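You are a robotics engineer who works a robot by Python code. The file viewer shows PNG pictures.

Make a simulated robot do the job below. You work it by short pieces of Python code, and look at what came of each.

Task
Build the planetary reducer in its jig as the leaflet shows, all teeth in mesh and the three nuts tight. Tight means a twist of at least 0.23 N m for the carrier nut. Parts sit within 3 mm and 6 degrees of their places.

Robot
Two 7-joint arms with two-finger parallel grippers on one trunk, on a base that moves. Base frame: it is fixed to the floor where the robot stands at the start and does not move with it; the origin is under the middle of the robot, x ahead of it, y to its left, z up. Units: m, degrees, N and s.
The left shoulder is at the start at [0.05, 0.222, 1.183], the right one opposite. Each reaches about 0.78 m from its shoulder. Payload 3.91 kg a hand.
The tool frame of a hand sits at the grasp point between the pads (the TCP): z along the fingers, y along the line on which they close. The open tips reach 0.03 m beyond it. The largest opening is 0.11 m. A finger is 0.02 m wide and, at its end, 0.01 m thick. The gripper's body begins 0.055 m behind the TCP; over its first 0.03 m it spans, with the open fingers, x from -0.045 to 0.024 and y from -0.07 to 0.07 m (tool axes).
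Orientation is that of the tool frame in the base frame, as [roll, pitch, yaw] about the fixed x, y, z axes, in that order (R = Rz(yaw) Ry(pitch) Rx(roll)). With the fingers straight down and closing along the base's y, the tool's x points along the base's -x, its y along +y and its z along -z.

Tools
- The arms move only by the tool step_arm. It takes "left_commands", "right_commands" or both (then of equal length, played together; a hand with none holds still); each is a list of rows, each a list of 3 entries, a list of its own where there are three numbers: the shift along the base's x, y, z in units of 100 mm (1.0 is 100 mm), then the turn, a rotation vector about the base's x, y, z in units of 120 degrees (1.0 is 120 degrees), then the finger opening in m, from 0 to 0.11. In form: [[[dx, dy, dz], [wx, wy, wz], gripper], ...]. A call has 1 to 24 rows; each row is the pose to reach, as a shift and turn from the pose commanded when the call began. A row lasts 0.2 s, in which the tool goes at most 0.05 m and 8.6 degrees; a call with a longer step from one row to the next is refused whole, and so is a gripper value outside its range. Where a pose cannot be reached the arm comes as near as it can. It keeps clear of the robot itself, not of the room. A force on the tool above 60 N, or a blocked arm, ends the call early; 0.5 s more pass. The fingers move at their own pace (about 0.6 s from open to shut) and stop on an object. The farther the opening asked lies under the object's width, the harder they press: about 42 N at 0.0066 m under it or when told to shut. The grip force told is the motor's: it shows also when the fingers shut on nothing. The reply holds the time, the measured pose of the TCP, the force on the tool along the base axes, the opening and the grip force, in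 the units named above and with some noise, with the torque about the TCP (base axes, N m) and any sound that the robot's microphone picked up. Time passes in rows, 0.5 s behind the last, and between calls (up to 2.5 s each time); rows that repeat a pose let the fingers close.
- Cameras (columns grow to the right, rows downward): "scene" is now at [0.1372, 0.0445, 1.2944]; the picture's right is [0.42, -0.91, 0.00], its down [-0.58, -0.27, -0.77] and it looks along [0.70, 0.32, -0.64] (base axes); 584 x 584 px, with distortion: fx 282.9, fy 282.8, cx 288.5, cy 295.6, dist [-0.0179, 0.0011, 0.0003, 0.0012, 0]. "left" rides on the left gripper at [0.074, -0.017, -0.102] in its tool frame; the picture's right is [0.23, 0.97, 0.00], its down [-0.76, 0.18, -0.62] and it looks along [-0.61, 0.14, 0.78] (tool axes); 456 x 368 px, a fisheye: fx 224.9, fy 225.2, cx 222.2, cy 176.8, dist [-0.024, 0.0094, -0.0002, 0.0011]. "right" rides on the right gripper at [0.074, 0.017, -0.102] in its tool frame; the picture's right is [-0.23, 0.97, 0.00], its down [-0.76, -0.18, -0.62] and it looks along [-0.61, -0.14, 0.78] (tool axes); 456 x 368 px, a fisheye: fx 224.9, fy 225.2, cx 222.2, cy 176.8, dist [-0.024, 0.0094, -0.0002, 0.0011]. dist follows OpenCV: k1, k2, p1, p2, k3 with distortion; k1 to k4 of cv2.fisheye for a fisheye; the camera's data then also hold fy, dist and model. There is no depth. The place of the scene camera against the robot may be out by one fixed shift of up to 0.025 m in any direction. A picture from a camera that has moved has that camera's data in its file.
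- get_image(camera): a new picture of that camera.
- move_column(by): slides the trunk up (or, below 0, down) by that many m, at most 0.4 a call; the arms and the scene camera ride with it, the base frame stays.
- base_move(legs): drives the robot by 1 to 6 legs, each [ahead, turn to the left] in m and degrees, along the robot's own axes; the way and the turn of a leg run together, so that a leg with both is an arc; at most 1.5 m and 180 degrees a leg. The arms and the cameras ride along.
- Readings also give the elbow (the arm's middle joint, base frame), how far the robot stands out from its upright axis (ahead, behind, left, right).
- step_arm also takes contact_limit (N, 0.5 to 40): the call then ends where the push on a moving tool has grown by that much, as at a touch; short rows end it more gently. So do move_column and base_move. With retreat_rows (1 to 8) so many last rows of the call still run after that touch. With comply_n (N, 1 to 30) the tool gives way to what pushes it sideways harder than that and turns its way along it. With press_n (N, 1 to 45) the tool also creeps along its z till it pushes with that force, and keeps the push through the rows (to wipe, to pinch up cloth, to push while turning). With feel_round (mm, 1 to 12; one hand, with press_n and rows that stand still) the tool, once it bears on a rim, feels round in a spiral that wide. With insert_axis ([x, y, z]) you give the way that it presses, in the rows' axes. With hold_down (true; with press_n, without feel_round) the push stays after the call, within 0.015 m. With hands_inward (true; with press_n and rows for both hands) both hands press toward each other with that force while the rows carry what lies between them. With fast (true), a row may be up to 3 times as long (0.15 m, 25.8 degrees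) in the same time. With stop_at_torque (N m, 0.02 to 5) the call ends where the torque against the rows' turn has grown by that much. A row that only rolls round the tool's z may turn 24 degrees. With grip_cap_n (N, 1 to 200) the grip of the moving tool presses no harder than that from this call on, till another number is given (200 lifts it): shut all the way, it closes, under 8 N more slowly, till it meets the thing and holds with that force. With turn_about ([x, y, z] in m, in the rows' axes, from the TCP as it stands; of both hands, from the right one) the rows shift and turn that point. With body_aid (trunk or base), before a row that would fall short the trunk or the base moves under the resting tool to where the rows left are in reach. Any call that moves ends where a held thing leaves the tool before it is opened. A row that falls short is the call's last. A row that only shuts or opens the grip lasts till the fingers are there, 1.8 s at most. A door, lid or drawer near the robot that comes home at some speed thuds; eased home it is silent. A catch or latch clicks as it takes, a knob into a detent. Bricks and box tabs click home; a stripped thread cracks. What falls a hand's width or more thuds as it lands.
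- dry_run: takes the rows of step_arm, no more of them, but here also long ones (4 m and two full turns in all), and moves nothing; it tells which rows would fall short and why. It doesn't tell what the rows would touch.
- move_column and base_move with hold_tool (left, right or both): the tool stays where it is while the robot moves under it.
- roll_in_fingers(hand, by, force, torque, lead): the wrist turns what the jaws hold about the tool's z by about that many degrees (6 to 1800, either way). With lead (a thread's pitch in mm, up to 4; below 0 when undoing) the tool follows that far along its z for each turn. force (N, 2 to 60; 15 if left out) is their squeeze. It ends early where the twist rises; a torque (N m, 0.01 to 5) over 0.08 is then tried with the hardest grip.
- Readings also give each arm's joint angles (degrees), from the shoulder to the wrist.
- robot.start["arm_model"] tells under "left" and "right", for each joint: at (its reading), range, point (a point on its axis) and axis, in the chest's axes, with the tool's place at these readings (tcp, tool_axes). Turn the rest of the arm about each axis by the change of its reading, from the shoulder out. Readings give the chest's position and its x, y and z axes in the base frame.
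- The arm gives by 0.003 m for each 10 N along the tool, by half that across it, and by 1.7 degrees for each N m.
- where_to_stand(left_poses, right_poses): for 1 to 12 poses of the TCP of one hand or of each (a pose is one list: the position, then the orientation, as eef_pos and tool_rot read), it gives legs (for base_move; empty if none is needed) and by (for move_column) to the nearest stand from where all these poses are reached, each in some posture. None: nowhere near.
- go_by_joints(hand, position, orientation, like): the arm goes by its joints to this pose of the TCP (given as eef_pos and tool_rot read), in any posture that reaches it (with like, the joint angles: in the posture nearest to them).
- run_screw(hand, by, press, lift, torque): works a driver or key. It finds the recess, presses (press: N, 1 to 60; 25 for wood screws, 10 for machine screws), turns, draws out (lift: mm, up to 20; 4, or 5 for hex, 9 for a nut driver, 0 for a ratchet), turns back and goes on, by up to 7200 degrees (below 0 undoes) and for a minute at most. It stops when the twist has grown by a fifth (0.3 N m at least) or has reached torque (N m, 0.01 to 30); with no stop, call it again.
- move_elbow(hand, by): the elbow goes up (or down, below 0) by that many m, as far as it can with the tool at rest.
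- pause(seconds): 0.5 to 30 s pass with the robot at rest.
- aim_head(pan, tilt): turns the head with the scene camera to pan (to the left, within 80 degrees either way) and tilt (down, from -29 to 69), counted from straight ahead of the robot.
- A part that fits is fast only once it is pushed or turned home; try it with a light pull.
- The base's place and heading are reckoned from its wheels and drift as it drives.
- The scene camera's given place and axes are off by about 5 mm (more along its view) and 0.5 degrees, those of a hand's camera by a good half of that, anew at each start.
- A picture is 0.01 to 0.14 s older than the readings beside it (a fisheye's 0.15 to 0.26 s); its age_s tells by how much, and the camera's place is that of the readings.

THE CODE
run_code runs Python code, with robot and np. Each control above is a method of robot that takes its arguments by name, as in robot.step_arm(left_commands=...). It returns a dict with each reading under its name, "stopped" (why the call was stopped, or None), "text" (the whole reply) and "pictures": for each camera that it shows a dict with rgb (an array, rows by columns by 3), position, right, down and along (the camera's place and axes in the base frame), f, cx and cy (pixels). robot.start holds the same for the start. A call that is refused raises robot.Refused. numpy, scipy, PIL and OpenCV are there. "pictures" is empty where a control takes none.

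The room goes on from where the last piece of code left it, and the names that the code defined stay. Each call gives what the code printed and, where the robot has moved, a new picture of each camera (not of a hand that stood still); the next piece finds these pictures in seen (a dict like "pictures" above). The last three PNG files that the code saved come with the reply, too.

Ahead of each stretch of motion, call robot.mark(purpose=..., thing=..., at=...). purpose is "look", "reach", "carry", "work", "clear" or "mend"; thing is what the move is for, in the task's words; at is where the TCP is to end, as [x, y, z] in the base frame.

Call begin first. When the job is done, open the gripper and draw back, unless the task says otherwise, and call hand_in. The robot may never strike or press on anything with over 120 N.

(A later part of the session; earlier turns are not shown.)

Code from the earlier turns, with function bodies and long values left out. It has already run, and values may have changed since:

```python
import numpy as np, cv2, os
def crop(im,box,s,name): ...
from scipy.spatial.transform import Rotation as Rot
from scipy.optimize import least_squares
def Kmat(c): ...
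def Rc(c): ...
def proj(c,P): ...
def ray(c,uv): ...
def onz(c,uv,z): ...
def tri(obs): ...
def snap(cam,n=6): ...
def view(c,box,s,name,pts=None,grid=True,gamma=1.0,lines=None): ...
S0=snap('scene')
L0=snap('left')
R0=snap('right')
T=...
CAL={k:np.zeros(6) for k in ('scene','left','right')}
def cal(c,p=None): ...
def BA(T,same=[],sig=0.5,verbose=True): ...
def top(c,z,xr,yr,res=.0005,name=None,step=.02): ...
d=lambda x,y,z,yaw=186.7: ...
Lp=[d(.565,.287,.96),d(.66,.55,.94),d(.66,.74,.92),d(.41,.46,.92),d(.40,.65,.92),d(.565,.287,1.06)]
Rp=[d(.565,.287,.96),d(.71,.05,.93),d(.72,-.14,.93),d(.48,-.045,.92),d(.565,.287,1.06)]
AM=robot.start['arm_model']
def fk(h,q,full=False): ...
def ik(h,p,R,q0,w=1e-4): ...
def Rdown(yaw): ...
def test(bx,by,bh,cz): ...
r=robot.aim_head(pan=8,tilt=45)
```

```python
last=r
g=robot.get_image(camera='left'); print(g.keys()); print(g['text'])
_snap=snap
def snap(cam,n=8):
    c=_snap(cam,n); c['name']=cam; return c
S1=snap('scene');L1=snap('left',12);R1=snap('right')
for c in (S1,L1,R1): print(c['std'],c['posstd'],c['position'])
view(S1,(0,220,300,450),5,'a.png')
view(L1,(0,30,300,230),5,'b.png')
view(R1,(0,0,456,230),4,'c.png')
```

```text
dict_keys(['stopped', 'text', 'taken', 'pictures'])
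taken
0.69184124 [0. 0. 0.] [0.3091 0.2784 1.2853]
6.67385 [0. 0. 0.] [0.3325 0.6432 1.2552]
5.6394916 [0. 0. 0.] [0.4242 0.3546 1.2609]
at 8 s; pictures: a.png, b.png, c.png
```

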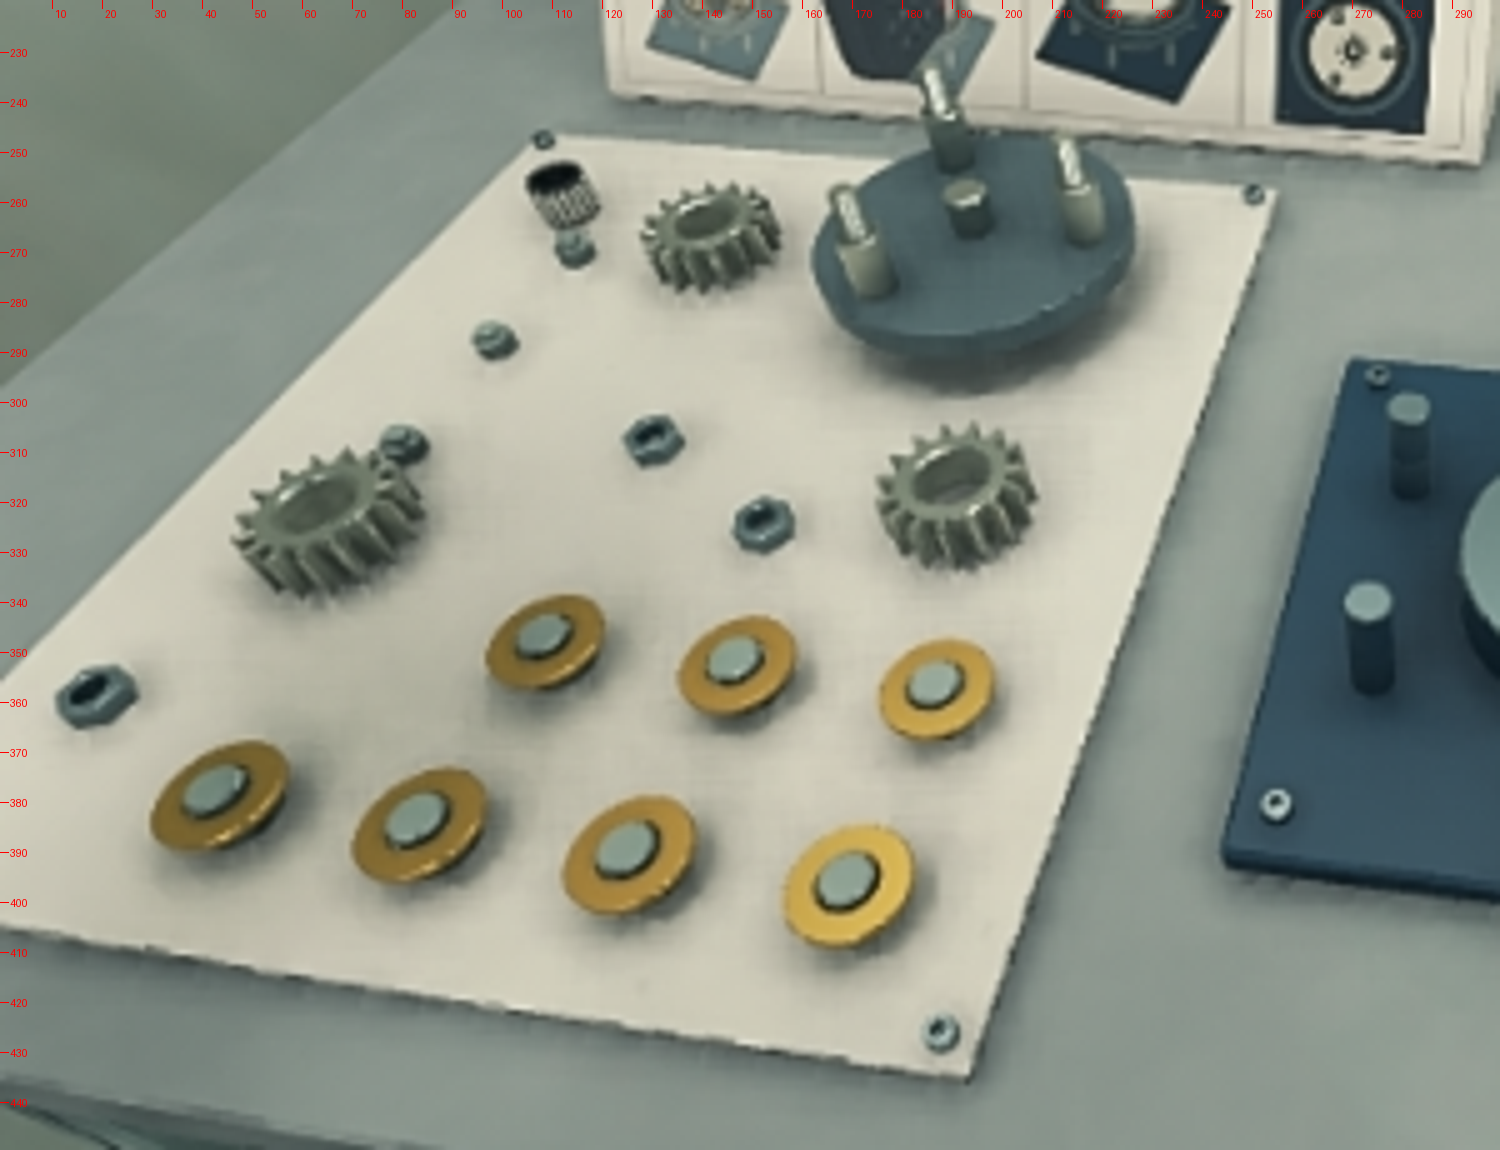

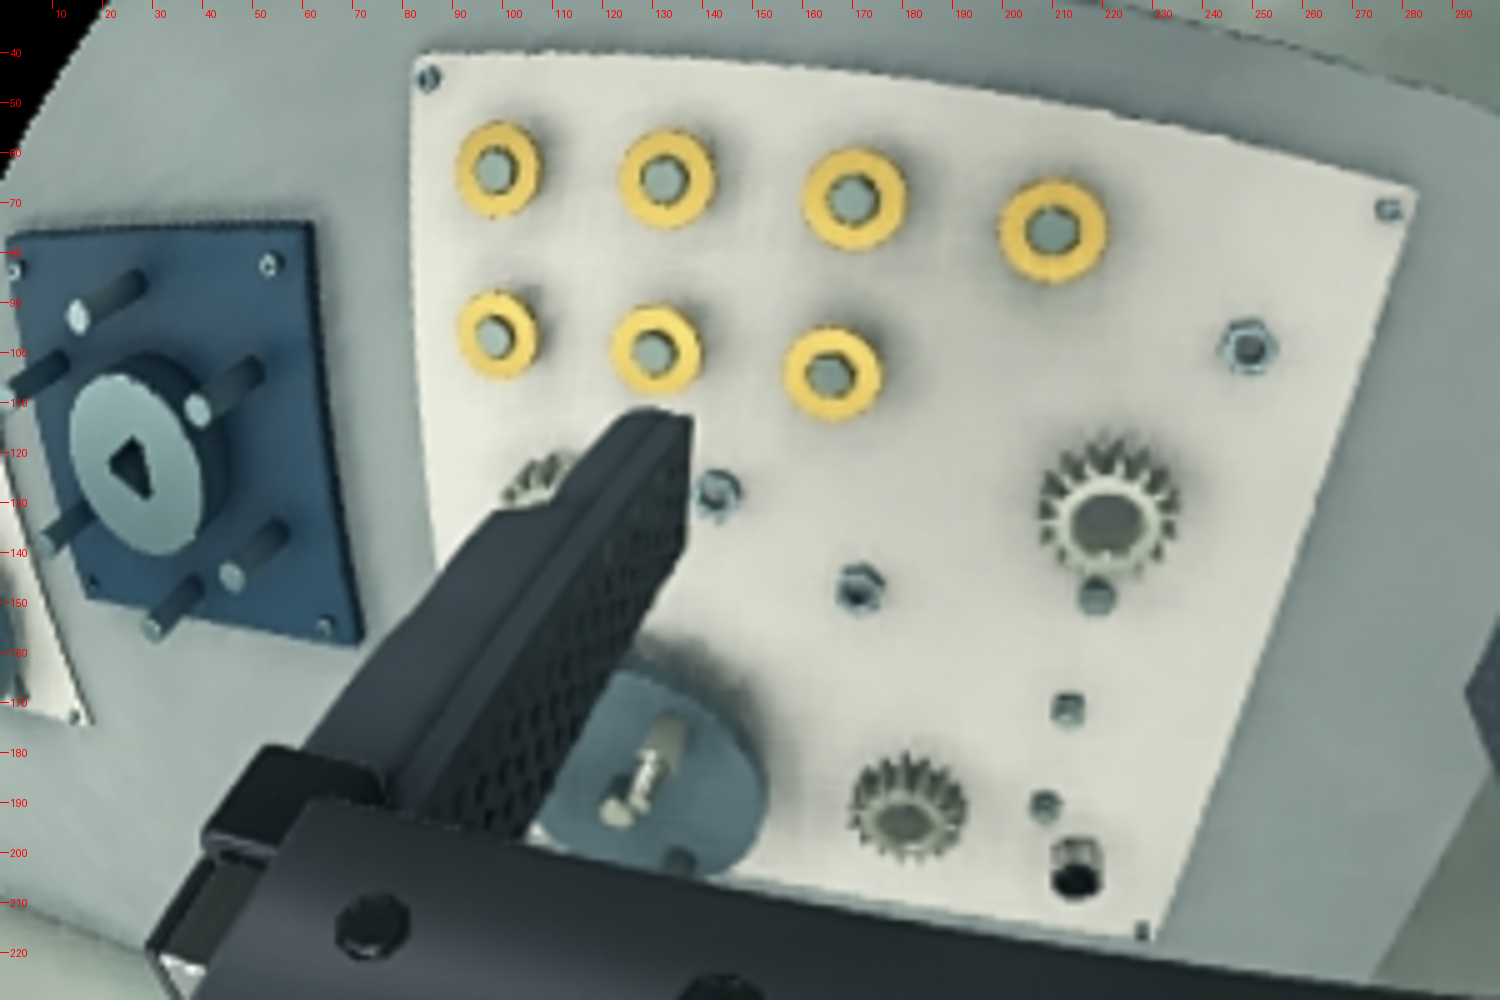

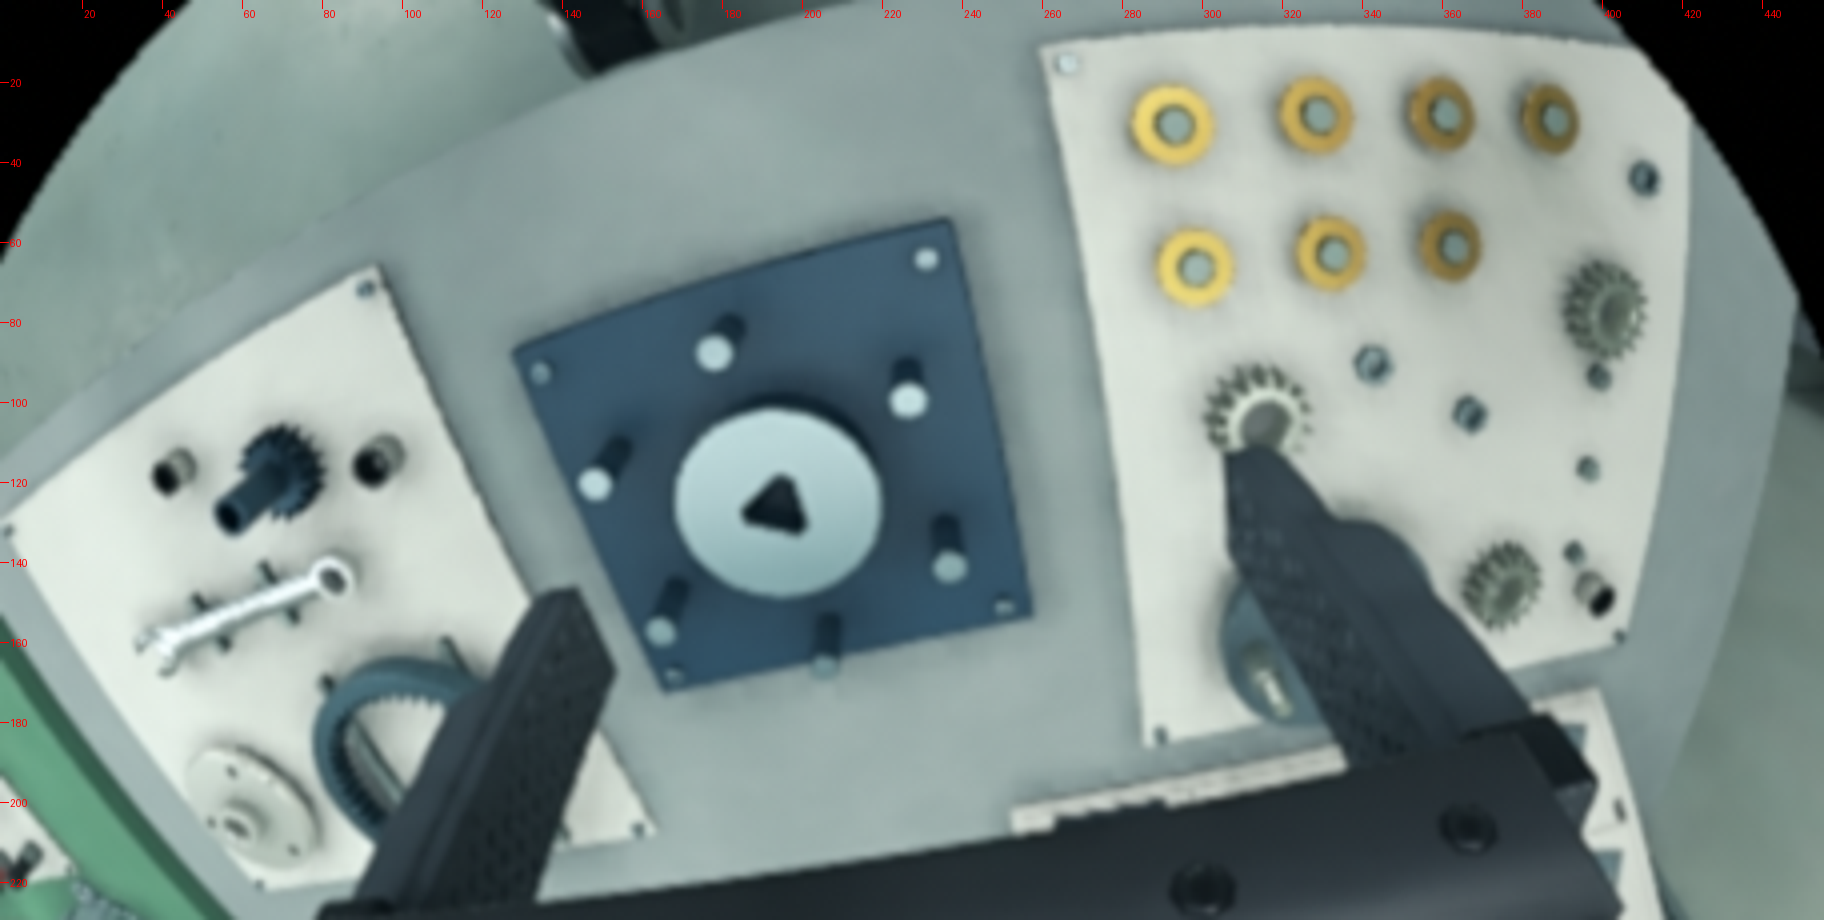

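```python
def pose(h,r=None):
    r=r or last
    return np.array(r[h+'_eef_pos'],float),Rot.from_euler('xyz',r[h+'_tool_rot'],degrees=True).as_matrix()
def yaw_of(R): return (np.degrees(np.arctan2(-R[1,0],-R[0,0])))
GR={'left':0.11,'right':0.11}
def show(r,hs=('left','right')):
    print('t',r.get('clock'),'stopped:',r['stopped'])
    for h in hs:
        print(' ',h,r[h+'_eef_pos'],r[h+'_tool_rot'],'F',r[h+'_ft_force'],'T',r[h+'_wrist_torque'],'w',r[h+'_width'],'g',r[h+'_gripper_force'],'q',r[h+'_joint angles'])
    known=('clock','left_','right_','trunk','robot x','stands','chest','head')
    for l in r['text'].split('\n'):
        if not l.startswith(known): print('  >',l)
def mkrows(h,wps,R1=None,g=None,step=.03,astep=7.,n=None,round_=.03,rspan=(0,1),gspan=(0,.7),turn=None,hold=0):
    """smooth rows through absolute waypoints"""
    p0,R0=pose(h); P=[p0]+[np.array(w,float) for w in wps]
    pts=[P[0]]
    for i in range(1,len(P)-1):
        a,b,c=P[i-1],P[i],P[i+1]; la,lc=np.linalg.norm(a-b),np.linalg.norm(c-b)
        ra=min(round_,la*.5); rc=min(round_,lc*.5)
        A=b+(a-b)/max(la,1e-9)*ra; C=b+(c-b)/max(lc,1e-9)*rc
        for t in np.linspace(0,1,12): pts.append((1-t)**2*A+2*t*(1-t)*b+t*t*C)
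    pts.append(P[-1]); pts=np.array(pts)
    s=np.r_[0,np.cumsum(np.linalg.norm(np.diff(pts,axis=0),axis=1)+1e-9)]
    rv=np.zeros(3) if R1 is None else Rot.from_matrix(R1@R0.T).as_rotvec()
    ang=np.degrees(np.linalg.norm(rv))
    if n is None: n=int(max(2,np.ceil(1.25*s[-1]/step),np.ceil(1.25*ang/astep/(rspan[1]-rspan[0]))))
    n=min(n,24-hold)
    def ease(t):
        t=np.clip(t,0,1); a=.2; v=1/(1-a)
        return np.where(t<a,v*t*t/(2*a),np.where(t>1-a,1-v*(1-t)**2/(2*a),v*(t-a/2)))
    rows=[]; g0=GR[h]; g=g0 if g is None else g
    for k in range(1,n+1):
        t=k/n; u=float(ease(t))*s[-1]; p=np.array([np.interp(u,s,pts[:,j]) for j in range(3)])
        w=rv*float(ease((t-rspan[0])/(rspan[1]-rspan[0])))
        gg=g if t>=gspan[0] else g0
        rows.append([((p-p0)*10).tolist(),(np.degrees(w)/120).tolist(),float(gg)])
    return rows+[rows[-1]]*hold
def run(h,rows,quiet=False,**kw):
    global last
    r=robot.step_arm(**{h+'_commands':rows},**kw); last=r; GR[h]=rows[-1][2]
    if not quiet: show(r,(h,))
    return r
def go(h,wps,R1=None,g=None,kw={},**k): return run(h,mkrows(h,wps,R1,g,**k),**kw)
robot.mark(purpose="reach",thing="needle bearings on the right mat (hand out of the leaflet's view)",at=[0.48,0.0,1.10])
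r=go('right',[[0.48,0.0,1.10]],Rdown(6.7),step=.04); show(r)
S2=snap('scene');R2=snap('right')
view(S2,(105,85,315,260),7,'a.png',grid=False)
```

```text
t 10.8 stopped: None
  right [0.4792, 0.0001, 1.0992] [-179.9, -0.2, -173.4] F [1.0, -0.3, 0.4] T [0.02, -0.04, 0.04] w 0.1097 g 0.0 q [103.3, 77.5, -77.8, 134.3, -69.6, 105.8, -121.1]
  > right joints allow a turn about the tool's z of: [290.0, -50.0]
t 10.8 stopped: None
  left [0.4042, 0.6669, 1.1533] [179.9, 0.1, -174.5] F [0.4, 0.6, -0.3] T [0.01, -0.01, 0.01] w 0.1102 g 0.1 q [27.8, 120.9, -11.4, 121.3, 123.2, -91.4, 21.1]
  right [0.4792, 0.0001, 1.0992] [-179.9, -0.2, -173.4] F [1.0, -0.3, 0.4] T [0.02, -0.04, 0.04] w 0.1097 g 0.0 q [103.3, 77.5, -77.8, 134.3, -69.6, 105.8, -121.1]
  > right joints allow a turn about the tool's z of: [290.0, -50.0]
at 11 s; pictures: scene, right, a.png
```

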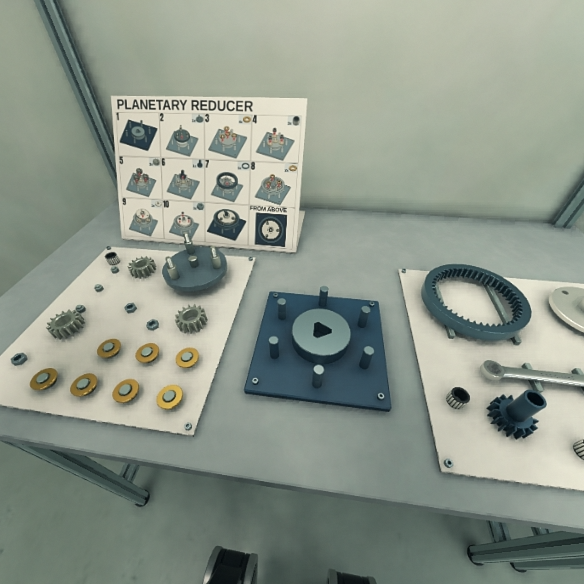

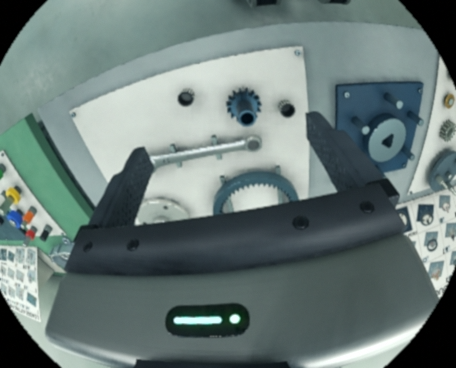

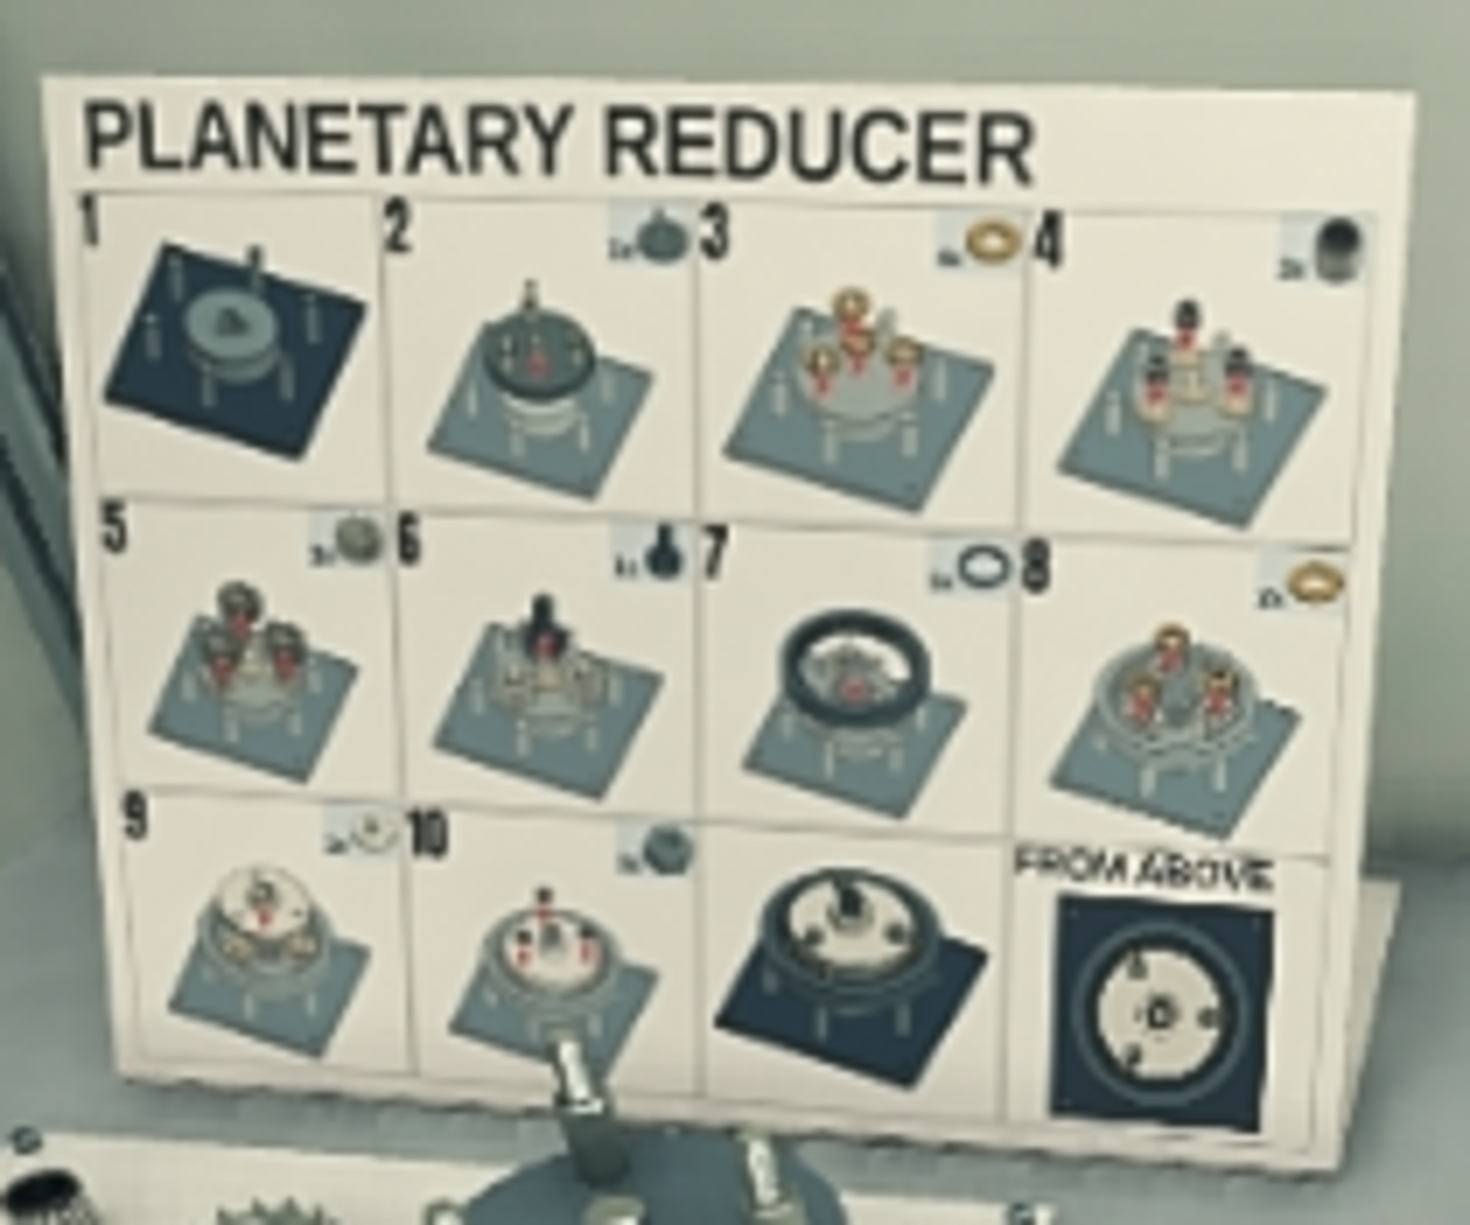

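```python
view(S2,(235,275,405,420),8,'a.png',gamma=.8)
view(S2,(390,250,584,480),6,'b.png')
view(R2,(60,30,456,230),4,'c.png')
```

```text
at 11 s; pictures: a.png, b.png, c.png
```

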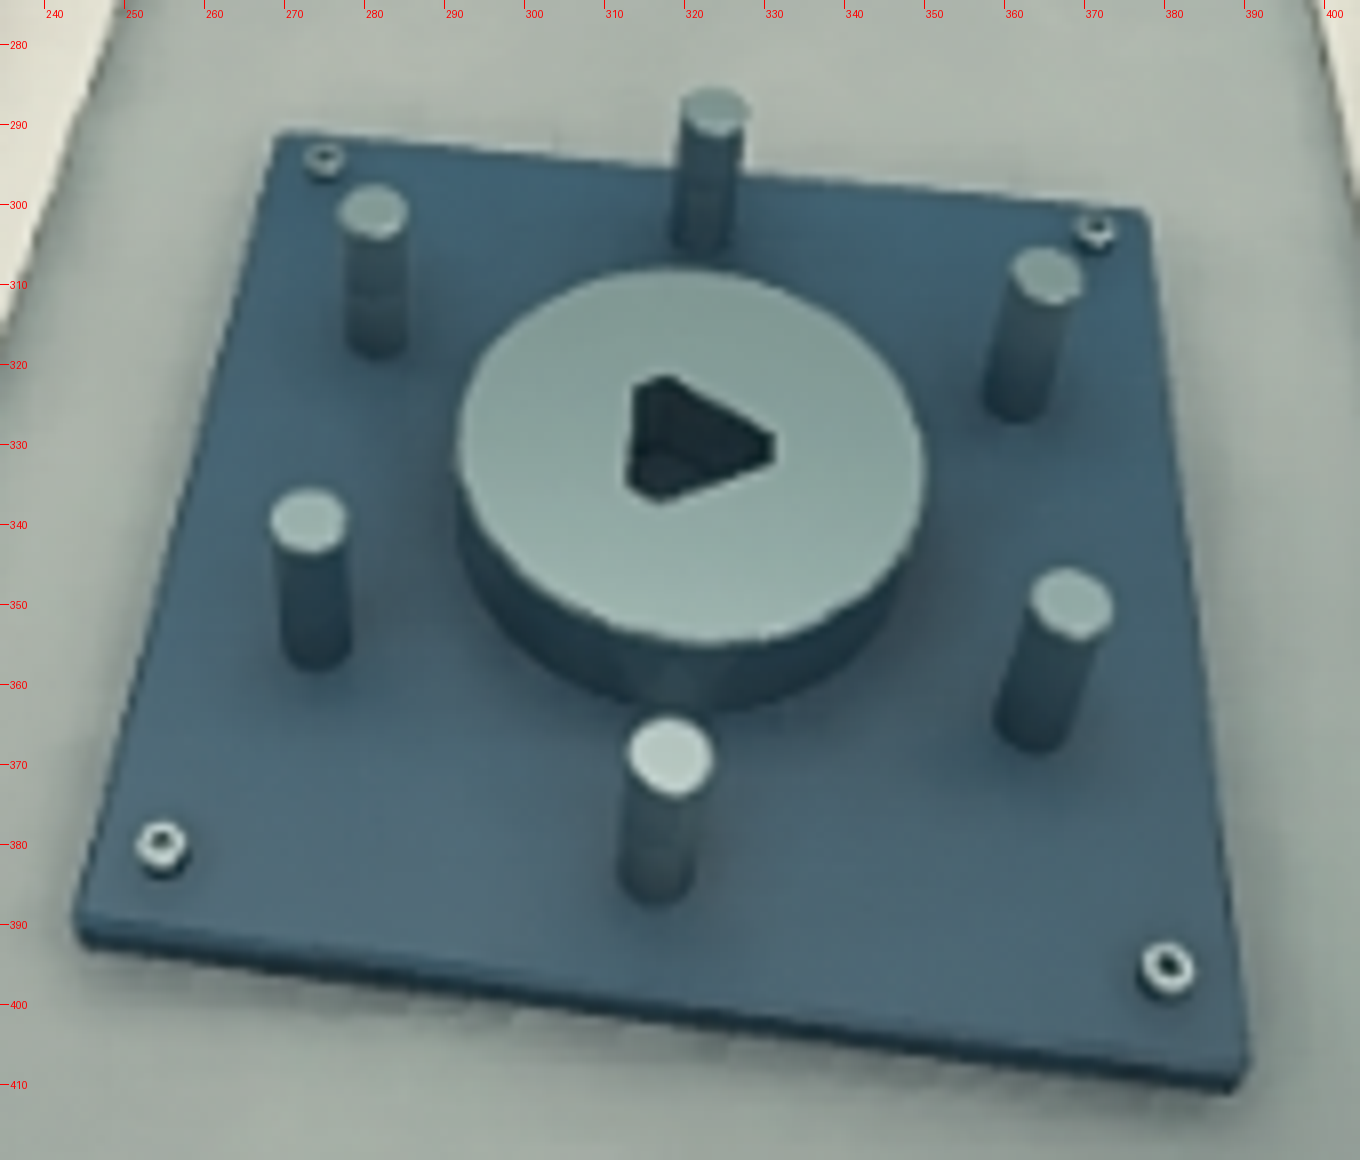

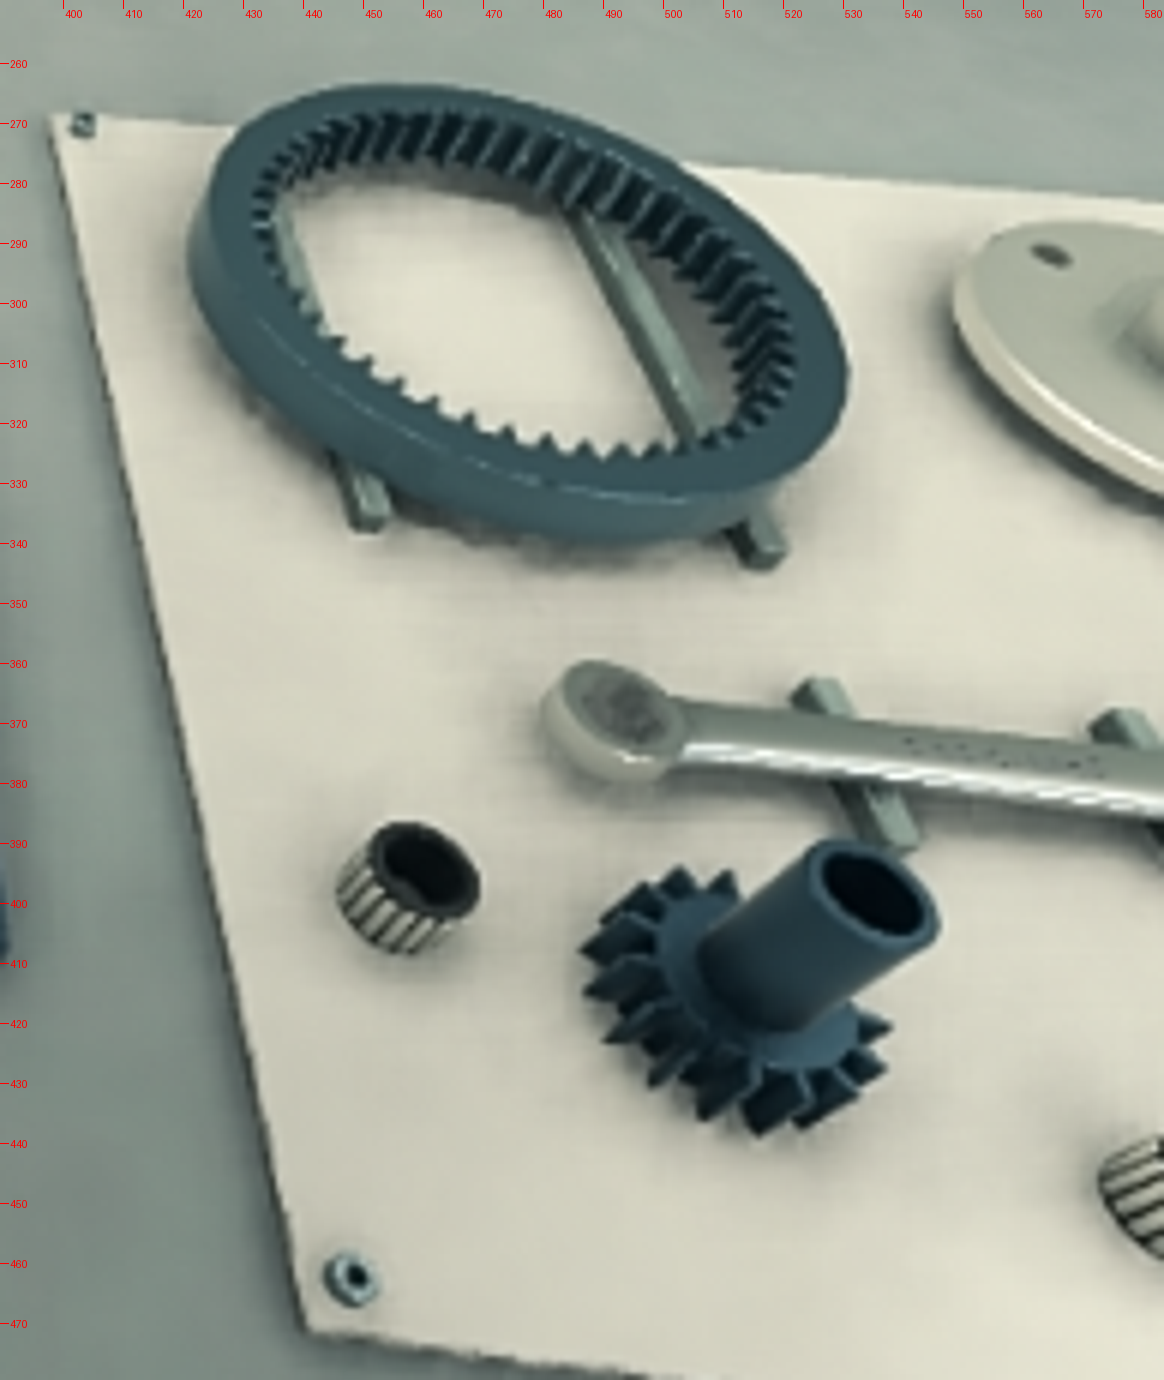

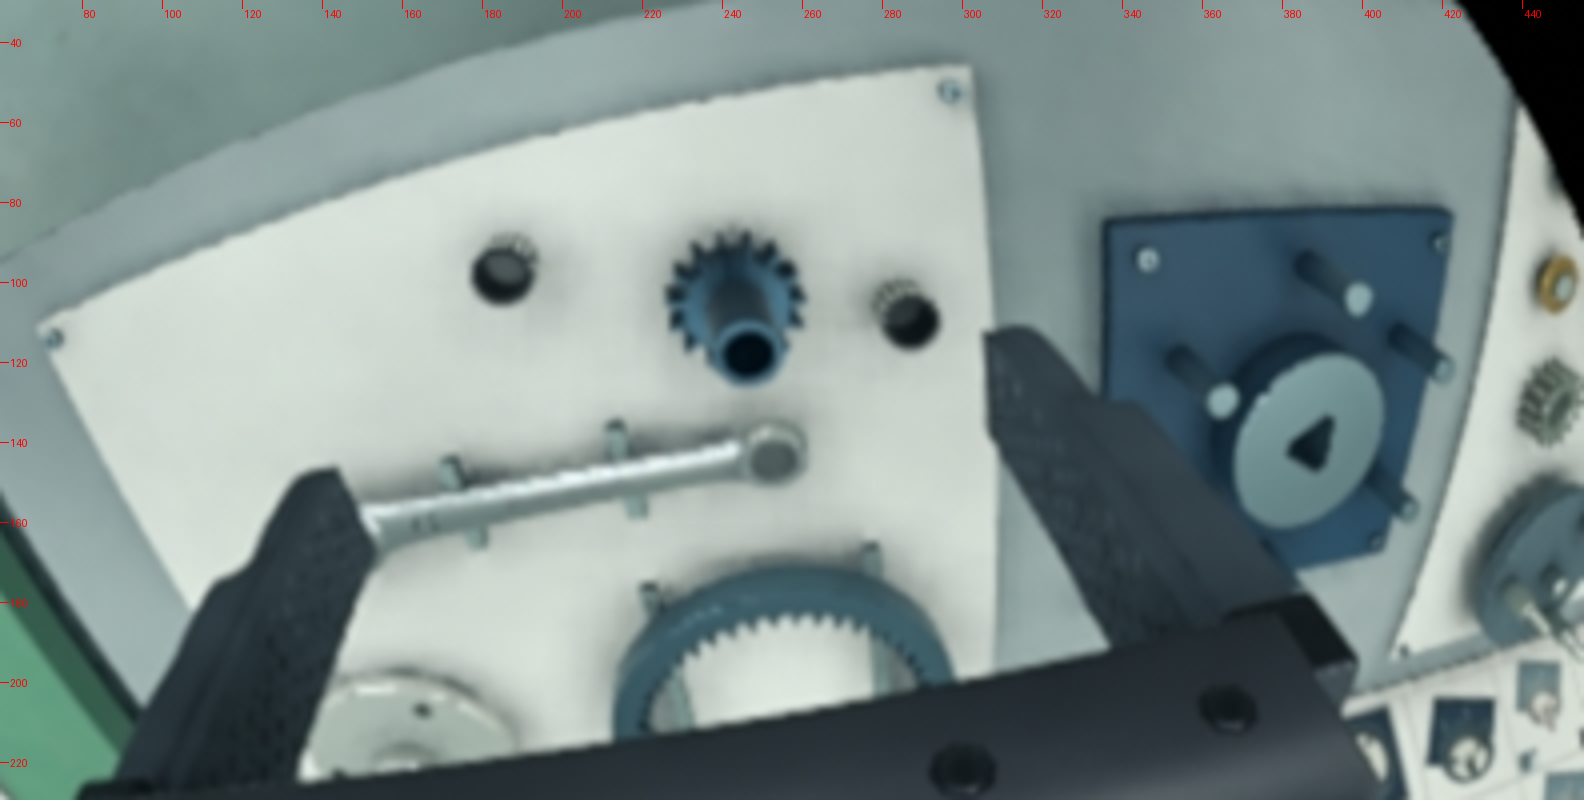

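```python
from scipy.ndimage import map_coordinates, gaussian_filter1d
T0=T
T={'pF':[(S2,(318.25,369.0)),(R1,(178,87.75)),(L1,(15.1,92.7)),(R2,(399,104))],
'pFL':[(S2,(273.1,339.5)),(R1,(226.5,99.75)),(L1,(39.1,111.5)),(R2,(420,121.75))],
'pFR':[(S2,(368.5,350.0)),(R1,(148.25,120.5)),(R2,(365,129.5))],
'pBL':[(S2,(281.25,300.9)),(R1,(237,141.25)),(L1,(45.9,144.9)),(R2,(411.5,156.5))],
'pBR':[(S2,(365.4,309.0)),(R1,(164.5,157.5)),(L1,(8.9,138.5))],
'pB':[(S2,(323.75,288.4)),(R1,(205.5,165.8)),(L1,(30.1,155.1))],
'sunT':[(S2,(535.2,398)),(R2,(246.5,118.3)),(R1,(57.5,128.3))],
'RmNL':[(S2,(448.9,462.2)),(R2,(297,52)),(R1,(91,71.8))],
'LmNR':[(S2,(187.2,425.3)),(L1,(85,45)),(R1,(266.5,15.5))],
'LmFL':[(S2,(108,246.8)),(L1,(227.8,216))],
}
for i,(a,b,c) in enumerate(zip([(168.7,395.5),(124.5,389.1),(82.9,383.1),(42.3,377.1),(186.3,355.9),(146.5,351.1),(108.3,346.3)],
 [(98.5,63.5),(132.5,65.5),(170.3,69.5),(209.9,75.7),(98.5,96.9),(130.3,100.1),(165.7,104.7)],
 [(293.25,30.5),(329.5,28.25),(361.25,28.25),(388.75,29.5),(298.75,66.5),(332.75,63.25),(363.25,61.25)])):
    T['w%d'%(i+1)]=[(S2,a),(L1,b),(R1,c)]
def cal(c,p=None):
    if p is None: p=CAL[c['name']]
    R=Rc(c); d=dict(c); e=c.get('err',np.zeros(6))
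    d['position']=c['position']+(p[:3] if c['name']=='scene' else R@p[:3])+e[:3]
    R2=R@Rot.from_rotvec(p[3:6]+e[3:]).as_matrix(); d['right'],d['down'],d['along']=R2.T
    return d
SAME=[['pF','pFL','pFR','pBL','pBR','pB'],['w%d'%i for i in range(1,8)],['RmNL','LmNR','LmFL']]
PP=BA(T,same=SAME,sig=.3)
def circ(C,r,a=None):
    a=np.linspace(0,2*np.pi,73) if a is None else np.radians(a)
    return np.array(C)+np.c_[r*np.cos(a),r*np.sin(a),0*a]
def chan(c,w):
    im=c['rgbf']; return im@np.array(w,float)
GRAY=(.33,.34,.33); YEL=(.7,.3,-1.)
def fitcircle(c,C,r,pol=0,w=GRAY,ang=None,rng=2.5,fixr=False,it=3,ret=False):
    """pol +1: brighter inside; centre on plane z=C[2]"""
    cc=cal(c); im=chan(c,w); C=np.array(C,float); ang=np.arange(0,360,6.) if ang is None else np.array(ang,float)
    for k in range(it):
        u=proj(cc,circ(C,r,ang)); u2=proj(cc,circ(C,r,ang+.5)); t=u2-u; t/=np.linalg.norm(t,axis=1)[:,None]
        n=np.c_[t[:,1],-t[:,0]]; o=proj(cc,circ(C,r+.0005,ang))-u; sg=np.sign((n*o).sum(1)); n*=sg[:,None]; sc=(n*o).sum(1)/.0005
        s=np.arange(-rng-1,rng+1.01,.1); X=u[:,None,:]+s[None,:,None]*n[:,None,:]
        pr=map_coordinates(im,[X[...,1],X[...,0]],order=3,mode='nearest'); g=-gaussian_filter1d(pr,4,axis=1,order=1)
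        g=np.abs(g) if pol==0 else g*pol
        g[:,:10]=0;g[:,-10:]=0; j=g.argmax(1); st=g.max(1); ok=(j>10)&(j<len(s)-11)&(st>.3*np.median(st))
        E=u+s[j][:,None]*n; W=onz(cc,E,C[2])[:,:2]
        f=lambda x:((np.linalg.norm(W-x[:2],axis=1)-(r if fixr else x[2]))*sc)[ok]
        so=least_squares(f,np.r_[C[:2],r],x_scale=.001,loss='cauchy',f_scale=.25); C[:2]=so.x[:2]
        if not fixr: r=so.x[2]
        rng=max(1.3,rng*.7)
    res=np.median(np.abs(f(so.x)))
    return (C,r,res,E[ok]) if ret else (C,r,res)
for k in SAME[0]+SAME[1]:
    out=[]
    for i,(c,uv) in enumerate(T[k]):
        C,rr,res=fitcircle(c,onz(cal(c),uv,PP[k][2])[0],.006 if k[0]=='p' else .0065,pol=1,w=GRAY if k[0]=='p' else (0,0,1),rng=1.5)
        u=proj(cal(c),C)[0]; out.append((np.round(u-uv,1).tolist(),round(rr*1000,1),round(res,2)))
        if np.linalg.norm(u-uv)<.7 and res<.25: T[k][i]=(c,tuple(u))
    print(k,out)
PP=BA(T,same=SAME,sig=.2)
```

```text
scene [  3.1941 -15.7277 -24.3651] [-0.2258 -0.7331  0.0324]
left [ 0.8719 -0.5473  2.6843] [-0.2236 -0.0407  0.2417]
right [-1.006   1.0956 -2.719 ] [-0.1256 -0.0405 -0.1069]
pF [0.5063 0.2746 0.9318] [(-0.0, -0.1), (0.1, -0.1), (0.2, 0.1), (-0.3, -0.1)]
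pFL [0.5375 0.3445 0.9315] [(0.2, 0.1), (-0.1, -0.1), (0.1, -0.1), (0.5, 0.4)]
pFR [0.5518 0.2126 0.9317] [(0.1, -0.3), (0.3, -0.1), (-0.3, -0.3)]
pBL [0.6135 0.3531 0.9315] [(0.1, -0.0), (-0.0, -0.1), (0.1, -0.3), (0.3, 0.7)]
pBR [0.6279 0.2209 0.9315] [(0.2, -0.3), (0.3, -0.4), (-0.3, 0.1)]
pB [0.6577 0.2914 0.9316] [(-0.0, 0.2), (0.2, 0.1), (-0.3, 0.1)]
sunT [0.5188 0.0252 0.9465] [(-0.2, -0.1), (-0.1, -0.4), (-0.2, 0.6)]
RmNL [0.4453 0.1078 0.8908] [(-0.2, 0.3), (0.2, 0.3), (-0.6, 0.2)]
LmNR [0.4108 0.4241 0.8909] [(0.0, 0.1), (0.1, 0.4), (-0.0, -0.2)]
LmFL [0.7224 0.7908 0.8909] [(0.1, 0.0), (0.1, -0.0)]
w1 [0.4373 0.4627 0.9011] [(-0.0, -0.0), (0.1, -0.1), (-0.1, 0.1)]
w2 [0.4305 0.5266 0.9011] [(0.0, 0.0), (0.1, -0.0), (0.0, 0.0)]
w3 [0.4239 0.59   0.901 ] [(-0.2, -0.1), (-0.1, 0.0), (-0.1, -0.0)]
w4 [0.4168 0.6536 0.9012] [(0.0, 0.1), (0.1, 0.1), (-0.2, -0.0)]
w5 [0.499  0.4695 0.9011] [(0.0, 0.1), (0.0, -0.1), (0.1, 0.1)]
w6 [0.4922 0.5328 0.9011] [(0.1, -0.0), (-0.0, -0.1), (0.2, -0.0)]
w7 [0.4853 0.5965 0.9011] [(-0.2, 0.0), (-0.1, -0.1), (-0.1, 0.3)]
pF [([0.1, -0.1], np.float64(6.6), np.float64(0.08)), ([0.2, 0.1], np.float64(6.8), np.float64(0.08)), ([-0.0, 0.3], np.float64(6.6), np.float64(0.09)), ([0.3, 0.4], np.float64(6.9), np.float64(0.11))]
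pFL [([-0.0, 0.1], np.float64(6.6), np.float64(0.1)), ([0.1, -0.1], np.float64(6.8), np.float64(0.01)), ([-0.1, 0.2], np.float64(6.9), np.float64(0.06)), ([-0.2, -0.1], np.float64(3.6), np.float64(0.09))]
pFR [([0.1, -0.2], np.float64(6.7), np.float64(0.01)), ([0.1, 0.2], np.float64(7.0), np.float64(0.09)), ([0.4, 0.4], np.float64(7.1), np.float64(0.1))]
pBL [([-0.0, -0.0], np.float64(6.8), np.float64(0.1)), ([0.0, 0.1], np.float64(6.9), np.float64(0.09)), ([-0.0, 0.1], np.float64(7.0), np.float64(0.11)), ([-0.3, -0.1], np.float64(2.6), np.float64(0.04))]
pBR [([0.1, -0.1], np.float64(6.9), np.float64(0.11)), ([0.2, 0.0], np.float64(6.9), np.float64(0.12)), ([0.1, -0.3], np.float64(4.3), np.float64(0.1))]
pB [([-0.1, 1.1], np.float64(4.5), np.float64(0.15)), ([0.2, -0.5], np.float64(4.1), np.float64(0.1)), ([0.4, -0.4], np.float64(3.4), np.float64(0.08))]
w1 [([-0.0, -0.2], np.float64(6.9), np.float64(0.09)), ([-0.0, 0.3], np.float64(6.4), np.float64(0.11)), ([0.1, 0.4], np.float64(6.0), np.float64(0.09))]
w2 [([-0.0, -0.2], np.float64(7.3), np.float64(0.11)), ([-0.3, 0.1], np.float64(6.4), np.float64(0.1)), ([0.1, 0.2], np.float64(6.4), np.float64(0.0))]
w3 [([-0.7, -0.3], np.float64(7.3), np.float64(0.1)), ([-0.2, 0.1], np.float64(6.4), np.float64(0.1)), ([0.1, -0.2], np.float64(6.9), np.float64(0.1))]
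w4 [([-0.4, 0.0], np.float64(7.3), np.float64(0.11)), ([0.2, 0.2], np.float64(6.4), np.float64(0.12)), ([-0.2, 0.1], np.float64(7.1), np.float64(0.1))]
w5 [([-0.1, -0.2], np.float64(7.1), np.float64(0.11)), ([-0.2, 0.2], np.float64(6.2), np.float64(0.08)), ([0.0, 0.3], np.float64(5.9), np.float64(0.09))]
w6 [([-0.4, -0.2], np.float64(7.2), np.float64(0.19)), ([-0.1, 0.1], np.float64(6.1), np.float64(0.09)), ([0.5, 0.1], np.float64(6.2), np.float64(0.1))]
w7 [([-0.5, -0.2], np.float64(7.0), np.float64(0.16)), ([-0.1, 0.0], np.float64(6.2), np.float64(0.11)), ([0.2, 0.3], np.float64(6.6), np.float64(0.12))]
scene [  4.7804 -15.458  -23.2317] [-0.3422 -0.6987  0.0393]
left [ 1.6276 -1.0336  3.5173] [-0.3589 -0.2614  0.1249]
right [-1.6528  1.9069 -3.1742] [-0.1931  0.0154 -0.0879]
pF [0.5072 0.2745 0.9333] [(-0.1, -0.2), (0.0, -0.0), (0.1, -0.1), (-0.5, -0.3)]
pFL [0.5381 0.3443 0.9327] [(0.2, -0.0), (-0.1, -0.1), (0.2, -0.2), (0.7, 0.5)]
pFR [0.5526 0.2126 0.9332] [(0.1, -0.4), (0.3, -0.1), (-0.5, -0.4)]
pBL [0.6143 0.3527 0.9327] [(0.2, -0.1), (-0.1, -0.2), (0.2, -0.3), (0.5, 0.7)]
pBR [0.6283 0.2207 0.9327] [(0.1, -0.1), (0.2, -0.6), (-0.3, 0.3)]
pB [0.6576 0.2914 0.9327] [(-0.2, 0.3), (0.1, 0.2), (-0.5, 0.1)]
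sunT [0.5198 0.0248 0.9472] [(-0.1, -0.0), (-0.0, -0.3), (-0.1, 0.7)]
RmNL [0.4461 0.1076 0.8914] [(-0.1, 0.4), (0.2, 0.4), (-0.5, 0.2)]
LmNR [0.4117 0.4239 0.8917] [(0.1, 0.2), (0.0, 0.5), (0.1, -0.1)]
LmFL [0.7229 0.7897 0.8916] [(0.1, -0.0), (0.1, -0.0)]
w1 [0.4385 0.4626 0.9023] [(-0.0, -0.1), (-0.1, -0.1), (0.0, -0.0)]
w2 [0.4315 0.5262 0.9025] [(0.0, 0.1), (0.0, 0.0), (0.0, 0.0)]
w3 [0.4246 0.5895 0.9023] [(-0.3, -0.0), (-0.2, -0.0), (-0.2, 0.2)]
w4 [0.4176 0.6532 0.9025] [(0.1, 0.1), (0.0, 0.1), (0.1, -0.1)]
w5 [0.4999 0.4692 0.9025] [(0.1, -0.0), (0.0, -0.1), (0.1, 0.0)]
w6 [0.4929 0.5329 0.9025] [(0.1, -0.0), (0.1, -0.0), (-0.0, -0.0)]
w7 [0.4861 0.5963 0.9025] [(-0.1, 0.1), (0.0, 0.1), (-0.2, 0.1)]
at 11 s; pictures: none, as the robot has not moved
```

```python
def toolpose(c):
    """tool pose from uncalibrated hand camera data"""
    sg=-1 if c['name']=='left' else 1
    Rct=RCT[c['name']]; Rt=Rc(c)@Rct.T
    return c['position']-Rt@PCT[c['name']],Rt
RCT={};PCT={}
for h,c in (('left',L0),('right',R0)):
    p,R=pose(h,robot.start); RCT[h]=R.T@Rc(c); PCT[h]=R.T@(c['position']-p); print(h,PCT[h],RCT[h].T)
for h,c in (('left',L1),('right',R2)):
    p,R=pose(h,last); print(h,R.T@(c['position']-p),(R.T@Rc(c)).T)
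def fingerlines(c,w,usecal=True):
    p,R=toolpose(c); Ls=[]
    for s in (-1,1):
        Q=np.array([[.01,s*w/2,-.02],[.01,s*w/2,.03],[-.01,s*w/2,.03],[-.01,s*w/2,-.02]])
        Q=np.concatenate([np.linspace(Q[i],Q[i+1],8) for i in range(3)])
        Ls.append(proj(cal(c) if usecal else c,p+Q@R.T))
    return Ls
view(L1,(60,90,380,240),5,'a.png',lines=fingerlines(L1,.11,False),gamma=.7)
view(R2,(80,90,400,240),5,'b.png',lines=fingerlines(R2,.11,False),gamma=.7)
view(S2,(150,225,240,305),14,'c.png')
```

```text
left [ 0.0742 -0.0163 -0.1009] [[ 0.2261  0.9741  0.0027]
 [-0.762   0.1786 -0.6225]
 [-0.6069  0.1387  0.7826]]
right [ 0.0736  0.0184 -0.1   ] [[-0.2262  0.9741 -0.0004]
 [-0.7609 -0.177  -0.6243]
 [-0.6082 -0.1409  0.7812]]
left [ 0.0735 -0.0165 -0.1021] [[ 0.2294  0.9733  0.0002]
 [-0.7605  0.1794 -0.624 ]
 [-0.6074  0.143   0.7814]]
right [ 0.0732  0.0179 -0.1033] [[-0.2291  0.9734 -0.0013]
 [-0.7608 -0.1799 -0.6235]
 [-0.6072 -0.1419  0.7818]]
at 11 s; pictures: a.png, b.png, c.png
```

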